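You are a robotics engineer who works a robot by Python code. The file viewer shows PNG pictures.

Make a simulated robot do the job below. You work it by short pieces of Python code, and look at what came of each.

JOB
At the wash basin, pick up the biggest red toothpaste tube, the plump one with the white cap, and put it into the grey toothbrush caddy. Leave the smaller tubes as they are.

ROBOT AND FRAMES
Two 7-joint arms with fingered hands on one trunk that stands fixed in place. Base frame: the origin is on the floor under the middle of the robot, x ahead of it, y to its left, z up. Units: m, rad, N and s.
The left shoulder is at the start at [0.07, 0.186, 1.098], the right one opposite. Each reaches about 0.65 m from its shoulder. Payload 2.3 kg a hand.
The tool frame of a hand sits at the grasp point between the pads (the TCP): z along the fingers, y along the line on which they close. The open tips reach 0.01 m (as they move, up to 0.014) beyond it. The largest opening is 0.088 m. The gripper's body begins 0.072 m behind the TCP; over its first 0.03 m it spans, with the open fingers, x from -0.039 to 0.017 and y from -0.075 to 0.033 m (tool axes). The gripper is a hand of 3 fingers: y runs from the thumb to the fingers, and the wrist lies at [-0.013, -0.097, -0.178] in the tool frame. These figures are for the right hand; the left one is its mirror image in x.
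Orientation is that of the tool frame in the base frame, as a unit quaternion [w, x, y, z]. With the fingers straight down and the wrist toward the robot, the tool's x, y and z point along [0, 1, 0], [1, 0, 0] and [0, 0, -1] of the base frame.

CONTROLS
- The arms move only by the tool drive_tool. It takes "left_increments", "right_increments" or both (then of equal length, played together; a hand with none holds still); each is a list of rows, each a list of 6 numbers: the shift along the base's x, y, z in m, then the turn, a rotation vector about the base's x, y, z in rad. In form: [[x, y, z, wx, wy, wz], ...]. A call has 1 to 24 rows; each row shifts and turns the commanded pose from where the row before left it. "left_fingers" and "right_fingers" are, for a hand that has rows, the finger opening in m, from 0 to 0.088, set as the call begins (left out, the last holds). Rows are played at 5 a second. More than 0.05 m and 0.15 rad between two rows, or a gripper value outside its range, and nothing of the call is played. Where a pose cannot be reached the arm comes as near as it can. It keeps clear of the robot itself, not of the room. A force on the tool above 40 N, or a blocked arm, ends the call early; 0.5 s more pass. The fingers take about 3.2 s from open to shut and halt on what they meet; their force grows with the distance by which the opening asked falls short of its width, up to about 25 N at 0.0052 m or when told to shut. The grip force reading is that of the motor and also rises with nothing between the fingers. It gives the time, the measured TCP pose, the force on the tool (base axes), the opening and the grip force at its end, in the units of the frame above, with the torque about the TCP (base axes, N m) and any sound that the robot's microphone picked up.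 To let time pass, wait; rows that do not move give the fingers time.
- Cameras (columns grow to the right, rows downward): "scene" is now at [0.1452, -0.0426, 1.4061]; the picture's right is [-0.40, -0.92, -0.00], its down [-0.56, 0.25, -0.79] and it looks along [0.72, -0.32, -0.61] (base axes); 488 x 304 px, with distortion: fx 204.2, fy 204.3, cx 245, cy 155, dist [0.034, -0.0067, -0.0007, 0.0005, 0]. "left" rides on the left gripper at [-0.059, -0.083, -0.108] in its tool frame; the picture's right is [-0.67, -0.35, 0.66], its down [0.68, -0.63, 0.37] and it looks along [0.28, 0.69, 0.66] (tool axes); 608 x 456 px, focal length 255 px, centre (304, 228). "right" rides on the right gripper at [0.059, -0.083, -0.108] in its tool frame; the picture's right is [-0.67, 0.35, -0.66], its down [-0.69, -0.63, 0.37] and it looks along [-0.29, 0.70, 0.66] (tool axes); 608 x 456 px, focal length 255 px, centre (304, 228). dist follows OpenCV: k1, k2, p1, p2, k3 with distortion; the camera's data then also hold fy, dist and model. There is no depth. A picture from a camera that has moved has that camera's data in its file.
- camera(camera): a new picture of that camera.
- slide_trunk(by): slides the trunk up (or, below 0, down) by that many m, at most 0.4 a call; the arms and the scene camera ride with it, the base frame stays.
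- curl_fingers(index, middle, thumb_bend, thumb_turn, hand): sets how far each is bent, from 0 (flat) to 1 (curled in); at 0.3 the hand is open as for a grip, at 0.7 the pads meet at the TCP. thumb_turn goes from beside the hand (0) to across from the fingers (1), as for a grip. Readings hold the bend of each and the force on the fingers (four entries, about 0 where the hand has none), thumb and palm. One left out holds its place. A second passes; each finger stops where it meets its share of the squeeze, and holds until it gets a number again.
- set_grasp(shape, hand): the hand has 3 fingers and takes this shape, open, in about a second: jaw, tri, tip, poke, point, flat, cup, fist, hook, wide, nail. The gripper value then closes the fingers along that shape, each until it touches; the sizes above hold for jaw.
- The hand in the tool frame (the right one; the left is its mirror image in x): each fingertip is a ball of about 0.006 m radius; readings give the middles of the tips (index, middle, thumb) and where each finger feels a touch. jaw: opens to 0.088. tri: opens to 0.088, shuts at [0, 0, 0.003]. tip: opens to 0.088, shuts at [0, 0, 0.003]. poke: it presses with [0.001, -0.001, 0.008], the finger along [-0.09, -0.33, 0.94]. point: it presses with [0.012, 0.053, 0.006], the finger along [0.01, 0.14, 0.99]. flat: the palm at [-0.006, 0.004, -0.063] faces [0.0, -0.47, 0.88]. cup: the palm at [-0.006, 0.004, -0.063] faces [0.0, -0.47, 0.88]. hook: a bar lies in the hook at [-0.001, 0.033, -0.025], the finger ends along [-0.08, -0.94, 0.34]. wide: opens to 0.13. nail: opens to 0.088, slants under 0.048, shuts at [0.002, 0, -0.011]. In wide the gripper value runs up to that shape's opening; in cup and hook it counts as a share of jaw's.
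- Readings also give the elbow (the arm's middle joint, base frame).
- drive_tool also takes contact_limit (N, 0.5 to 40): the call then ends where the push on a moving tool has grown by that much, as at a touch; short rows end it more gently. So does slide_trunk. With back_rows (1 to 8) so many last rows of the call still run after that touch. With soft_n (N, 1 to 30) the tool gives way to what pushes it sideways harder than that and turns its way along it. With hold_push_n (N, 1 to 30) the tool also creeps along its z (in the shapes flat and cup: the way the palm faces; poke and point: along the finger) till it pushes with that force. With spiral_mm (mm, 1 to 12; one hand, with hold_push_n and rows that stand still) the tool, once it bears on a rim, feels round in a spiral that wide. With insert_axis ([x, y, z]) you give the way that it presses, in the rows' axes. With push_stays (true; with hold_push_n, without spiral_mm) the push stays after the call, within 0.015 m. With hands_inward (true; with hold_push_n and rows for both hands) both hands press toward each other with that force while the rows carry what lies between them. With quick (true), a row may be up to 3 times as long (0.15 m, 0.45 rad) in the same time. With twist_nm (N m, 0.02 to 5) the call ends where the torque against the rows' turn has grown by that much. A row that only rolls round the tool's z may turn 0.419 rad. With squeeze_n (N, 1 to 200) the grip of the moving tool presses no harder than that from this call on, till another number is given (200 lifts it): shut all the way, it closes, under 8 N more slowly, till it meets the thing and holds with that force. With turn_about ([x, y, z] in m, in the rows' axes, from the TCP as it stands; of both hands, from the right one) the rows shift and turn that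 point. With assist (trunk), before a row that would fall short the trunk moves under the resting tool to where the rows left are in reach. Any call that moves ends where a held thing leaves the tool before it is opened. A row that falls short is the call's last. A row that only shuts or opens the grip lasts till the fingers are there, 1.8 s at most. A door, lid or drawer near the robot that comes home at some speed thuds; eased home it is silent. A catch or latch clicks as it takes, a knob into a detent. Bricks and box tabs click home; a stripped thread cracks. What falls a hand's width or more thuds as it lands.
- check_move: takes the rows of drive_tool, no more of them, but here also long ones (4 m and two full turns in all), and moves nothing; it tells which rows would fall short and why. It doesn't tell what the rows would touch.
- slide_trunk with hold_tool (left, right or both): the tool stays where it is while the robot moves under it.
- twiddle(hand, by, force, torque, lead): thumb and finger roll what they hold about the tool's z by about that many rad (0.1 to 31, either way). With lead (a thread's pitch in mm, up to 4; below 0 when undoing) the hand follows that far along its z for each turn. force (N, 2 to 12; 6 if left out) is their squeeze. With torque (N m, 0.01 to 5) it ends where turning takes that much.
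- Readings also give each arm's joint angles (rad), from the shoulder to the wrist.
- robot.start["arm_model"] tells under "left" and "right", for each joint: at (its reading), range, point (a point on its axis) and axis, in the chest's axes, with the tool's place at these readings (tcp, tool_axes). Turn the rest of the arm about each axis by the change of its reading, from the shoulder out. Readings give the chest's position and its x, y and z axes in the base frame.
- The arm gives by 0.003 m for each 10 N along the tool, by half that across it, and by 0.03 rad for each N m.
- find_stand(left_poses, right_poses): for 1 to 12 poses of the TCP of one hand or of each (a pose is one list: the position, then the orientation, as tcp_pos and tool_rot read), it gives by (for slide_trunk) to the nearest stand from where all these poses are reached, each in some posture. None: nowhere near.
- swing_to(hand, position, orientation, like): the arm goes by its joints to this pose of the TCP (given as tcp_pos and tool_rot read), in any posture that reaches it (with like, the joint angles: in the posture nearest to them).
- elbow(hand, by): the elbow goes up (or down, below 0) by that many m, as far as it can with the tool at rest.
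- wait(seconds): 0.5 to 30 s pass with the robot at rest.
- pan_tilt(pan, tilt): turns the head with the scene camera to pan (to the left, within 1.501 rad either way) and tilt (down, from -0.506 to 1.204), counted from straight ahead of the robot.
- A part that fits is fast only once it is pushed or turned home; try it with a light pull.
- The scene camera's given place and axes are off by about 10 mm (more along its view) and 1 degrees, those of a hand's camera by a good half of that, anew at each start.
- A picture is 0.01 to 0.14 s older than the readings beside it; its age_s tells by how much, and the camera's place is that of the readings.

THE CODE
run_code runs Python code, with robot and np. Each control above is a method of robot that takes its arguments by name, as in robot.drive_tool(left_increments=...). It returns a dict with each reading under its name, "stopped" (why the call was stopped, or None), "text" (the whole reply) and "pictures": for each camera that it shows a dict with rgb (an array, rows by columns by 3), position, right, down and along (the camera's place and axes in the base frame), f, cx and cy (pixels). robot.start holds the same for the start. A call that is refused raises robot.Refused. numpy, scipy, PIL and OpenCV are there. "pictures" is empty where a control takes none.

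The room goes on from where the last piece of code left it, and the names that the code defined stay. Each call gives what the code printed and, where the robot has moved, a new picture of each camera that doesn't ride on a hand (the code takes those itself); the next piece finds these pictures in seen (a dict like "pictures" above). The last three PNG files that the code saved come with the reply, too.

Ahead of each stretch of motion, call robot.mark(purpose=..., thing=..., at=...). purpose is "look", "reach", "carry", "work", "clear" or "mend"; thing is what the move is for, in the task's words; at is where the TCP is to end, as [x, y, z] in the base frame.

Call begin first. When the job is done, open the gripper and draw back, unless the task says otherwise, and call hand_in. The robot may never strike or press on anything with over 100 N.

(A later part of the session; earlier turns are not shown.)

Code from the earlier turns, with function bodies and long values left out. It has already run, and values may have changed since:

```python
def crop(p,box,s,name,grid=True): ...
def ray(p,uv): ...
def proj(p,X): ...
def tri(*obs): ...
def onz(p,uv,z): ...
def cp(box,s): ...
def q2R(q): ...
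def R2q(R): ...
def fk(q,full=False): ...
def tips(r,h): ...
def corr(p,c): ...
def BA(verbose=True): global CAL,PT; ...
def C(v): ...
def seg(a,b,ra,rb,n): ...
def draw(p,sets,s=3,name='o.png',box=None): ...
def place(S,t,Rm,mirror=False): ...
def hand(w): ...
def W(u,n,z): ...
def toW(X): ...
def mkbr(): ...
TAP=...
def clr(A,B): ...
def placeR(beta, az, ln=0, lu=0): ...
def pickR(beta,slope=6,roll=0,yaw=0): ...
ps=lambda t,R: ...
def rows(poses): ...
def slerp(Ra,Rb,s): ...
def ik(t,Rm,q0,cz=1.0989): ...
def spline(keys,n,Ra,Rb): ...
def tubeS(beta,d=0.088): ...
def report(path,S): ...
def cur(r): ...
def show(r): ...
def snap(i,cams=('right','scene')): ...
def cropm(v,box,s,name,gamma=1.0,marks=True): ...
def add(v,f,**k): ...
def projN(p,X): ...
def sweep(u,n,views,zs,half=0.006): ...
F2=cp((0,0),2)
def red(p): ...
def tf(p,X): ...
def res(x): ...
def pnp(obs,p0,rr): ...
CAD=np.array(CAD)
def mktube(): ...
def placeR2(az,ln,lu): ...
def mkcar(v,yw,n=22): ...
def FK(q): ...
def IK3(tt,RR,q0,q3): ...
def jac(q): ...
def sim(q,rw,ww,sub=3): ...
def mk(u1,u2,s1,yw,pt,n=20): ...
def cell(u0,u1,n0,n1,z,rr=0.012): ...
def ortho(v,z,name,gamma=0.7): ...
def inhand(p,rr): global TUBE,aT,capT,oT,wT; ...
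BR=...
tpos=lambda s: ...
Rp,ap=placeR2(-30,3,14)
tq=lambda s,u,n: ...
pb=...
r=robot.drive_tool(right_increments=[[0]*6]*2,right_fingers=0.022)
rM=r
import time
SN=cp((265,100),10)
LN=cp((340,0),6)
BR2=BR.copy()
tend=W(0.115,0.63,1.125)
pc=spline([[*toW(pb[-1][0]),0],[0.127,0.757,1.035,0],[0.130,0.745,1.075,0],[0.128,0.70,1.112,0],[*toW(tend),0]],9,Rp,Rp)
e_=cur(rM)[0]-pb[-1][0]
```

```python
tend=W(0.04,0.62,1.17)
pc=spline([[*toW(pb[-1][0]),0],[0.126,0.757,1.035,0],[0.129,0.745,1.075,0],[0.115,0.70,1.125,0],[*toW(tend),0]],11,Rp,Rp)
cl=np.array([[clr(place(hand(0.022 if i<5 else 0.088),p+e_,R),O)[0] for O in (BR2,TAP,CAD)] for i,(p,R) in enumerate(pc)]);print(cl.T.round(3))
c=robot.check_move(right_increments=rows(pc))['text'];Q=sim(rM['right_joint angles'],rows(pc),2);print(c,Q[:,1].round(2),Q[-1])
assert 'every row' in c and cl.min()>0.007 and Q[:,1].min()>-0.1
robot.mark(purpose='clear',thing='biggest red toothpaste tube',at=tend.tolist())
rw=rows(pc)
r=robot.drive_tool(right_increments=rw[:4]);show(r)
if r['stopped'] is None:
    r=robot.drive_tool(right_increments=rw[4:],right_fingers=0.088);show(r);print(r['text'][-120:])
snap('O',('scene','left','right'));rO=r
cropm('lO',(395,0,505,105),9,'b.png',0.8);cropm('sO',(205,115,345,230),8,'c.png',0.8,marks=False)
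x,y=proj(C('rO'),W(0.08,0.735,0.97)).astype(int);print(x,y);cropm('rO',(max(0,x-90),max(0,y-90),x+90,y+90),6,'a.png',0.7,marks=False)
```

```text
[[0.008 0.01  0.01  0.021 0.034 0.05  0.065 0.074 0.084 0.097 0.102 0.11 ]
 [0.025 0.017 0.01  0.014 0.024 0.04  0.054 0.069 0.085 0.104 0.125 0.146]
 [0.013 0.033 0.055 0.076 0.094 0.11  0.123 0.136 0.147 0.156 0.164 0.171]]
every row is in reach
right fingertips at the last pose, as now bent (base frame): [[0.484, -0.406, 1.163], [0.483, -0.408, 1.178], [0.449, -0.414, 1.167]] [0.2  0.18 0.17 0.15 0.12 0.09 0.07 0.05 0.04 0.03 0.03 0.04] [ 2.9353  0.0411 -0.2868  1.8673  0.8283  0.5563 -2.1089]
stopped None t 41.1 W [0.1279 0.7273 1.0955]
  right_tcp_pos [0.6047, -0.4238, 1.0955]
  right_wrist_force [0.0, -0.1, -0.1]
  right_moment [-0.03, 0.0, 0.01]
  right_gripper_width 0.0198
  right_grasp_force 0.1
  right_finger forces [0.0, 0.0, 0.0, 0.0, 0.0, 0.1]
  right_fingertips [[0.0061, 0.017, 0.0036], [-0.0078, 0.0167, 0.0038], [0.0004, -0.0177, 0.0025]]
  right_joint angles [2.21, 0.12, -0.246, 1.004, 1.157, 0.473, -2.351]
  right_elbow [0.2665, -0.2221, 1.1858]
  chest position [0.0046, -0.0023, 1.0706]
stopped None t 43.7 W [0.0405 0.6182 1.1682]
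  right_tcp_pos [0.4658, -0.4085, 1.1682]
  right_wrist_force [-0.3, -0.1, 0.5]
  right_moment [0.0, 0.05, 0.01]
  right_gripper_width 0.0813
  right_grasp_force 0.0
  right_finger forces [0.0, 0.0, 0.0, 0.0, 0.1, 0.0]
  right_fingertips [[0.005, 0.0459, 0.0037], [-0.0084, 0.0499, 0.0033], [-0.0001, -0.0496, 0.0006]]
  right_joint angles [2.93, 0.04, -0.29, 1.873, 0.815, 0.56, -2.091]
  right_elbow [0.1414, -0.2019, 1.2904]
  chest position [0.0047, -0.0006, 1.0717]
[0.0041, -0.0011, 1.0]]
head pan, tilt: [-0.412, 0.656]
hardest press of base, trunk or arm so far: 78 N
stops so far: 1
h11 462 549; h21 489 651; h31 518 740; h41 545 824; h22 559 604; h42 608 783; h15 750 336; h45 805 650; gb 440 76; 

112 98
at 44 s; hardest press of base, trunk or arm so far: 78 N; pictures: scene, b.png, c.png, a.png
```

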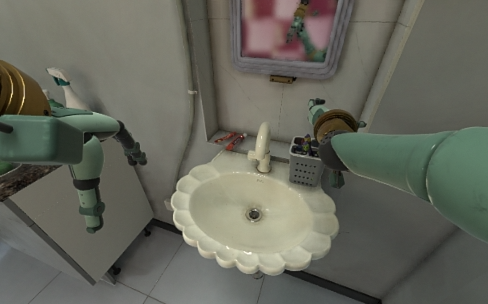

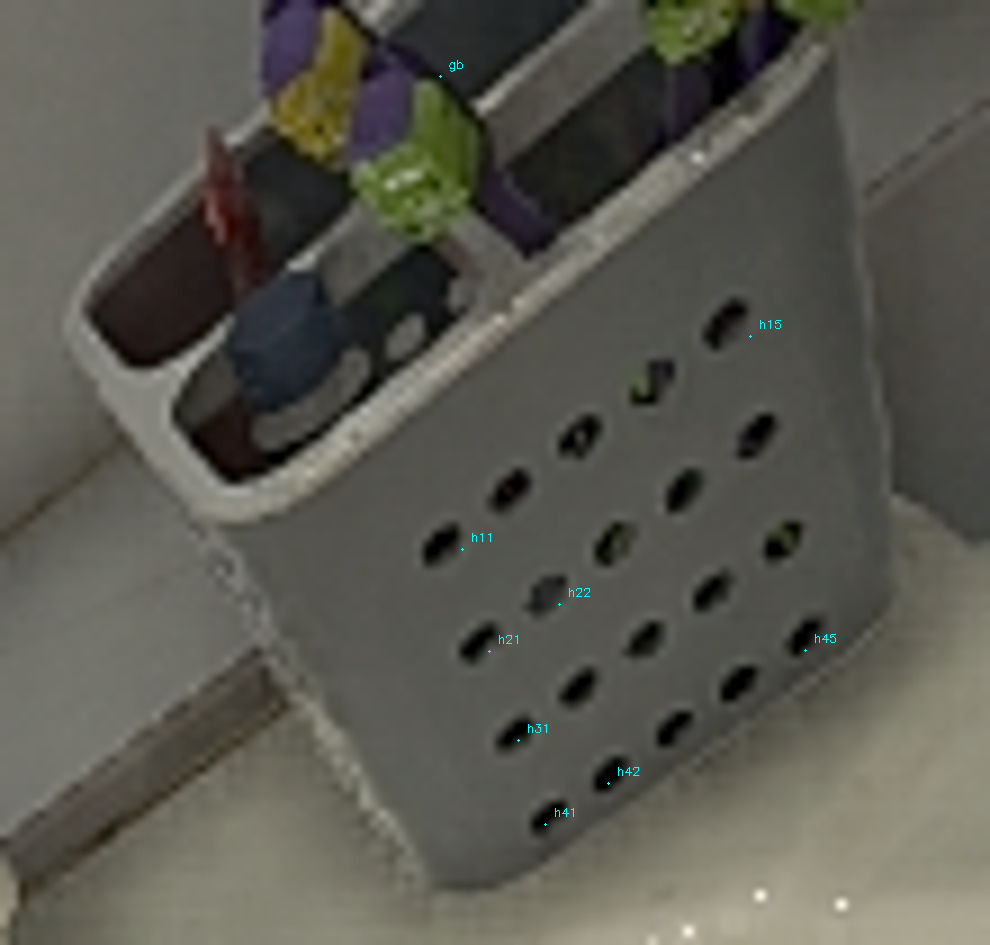

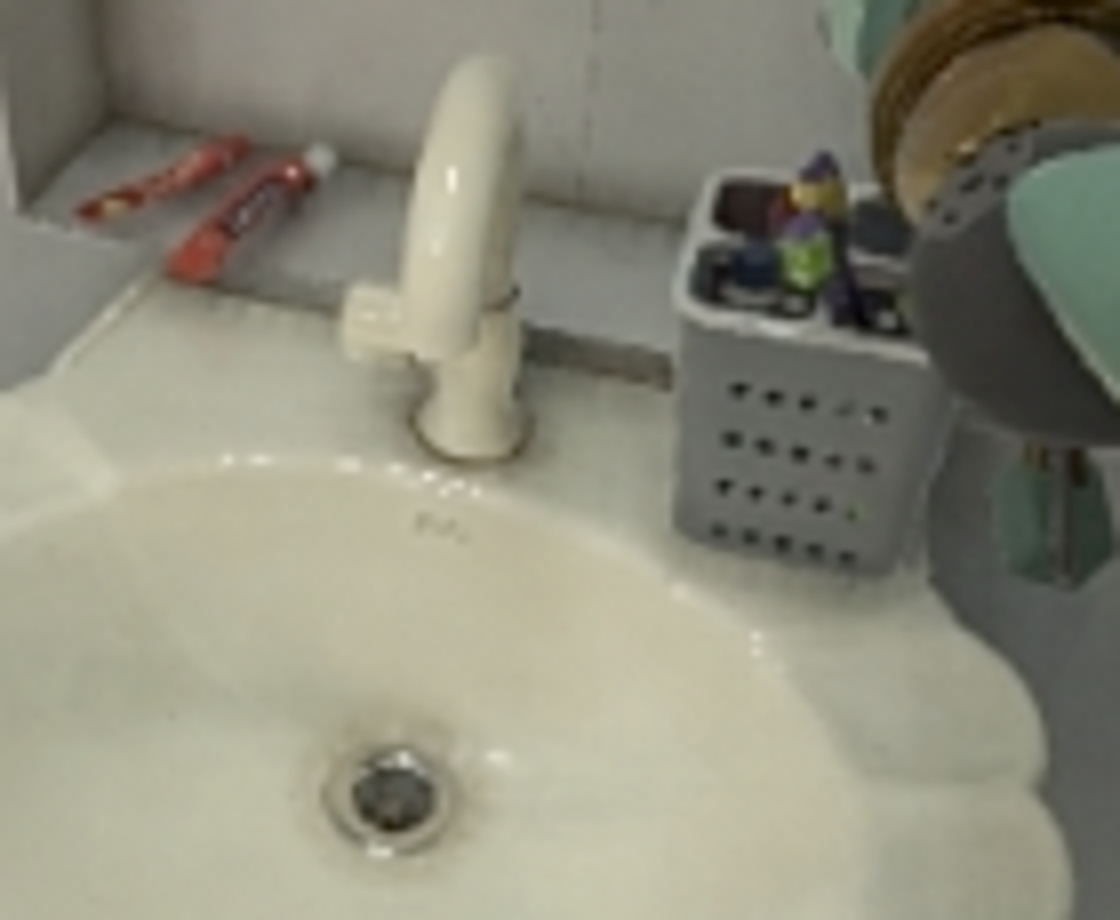

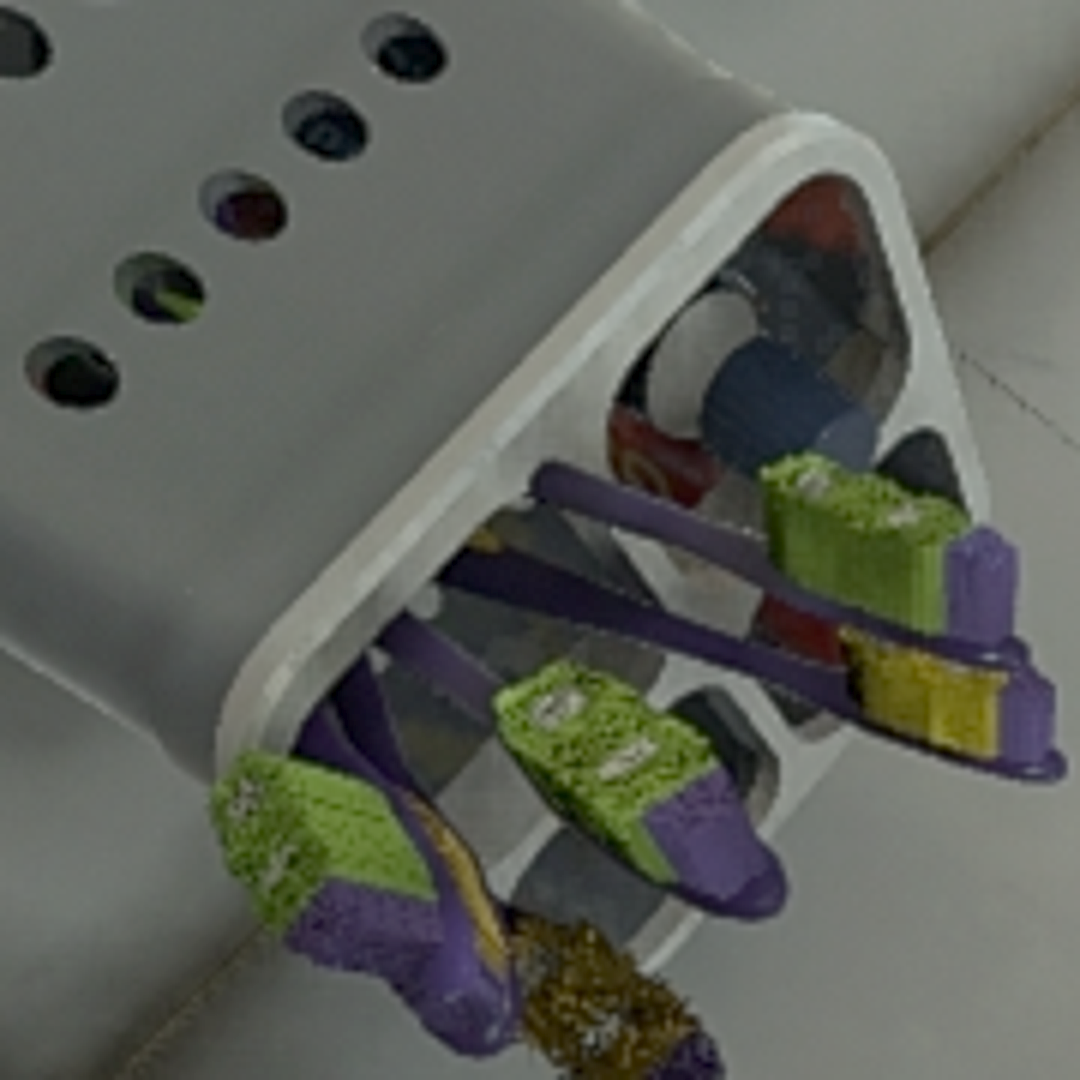

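Request:
hand_in()

```text
Handed in.
```

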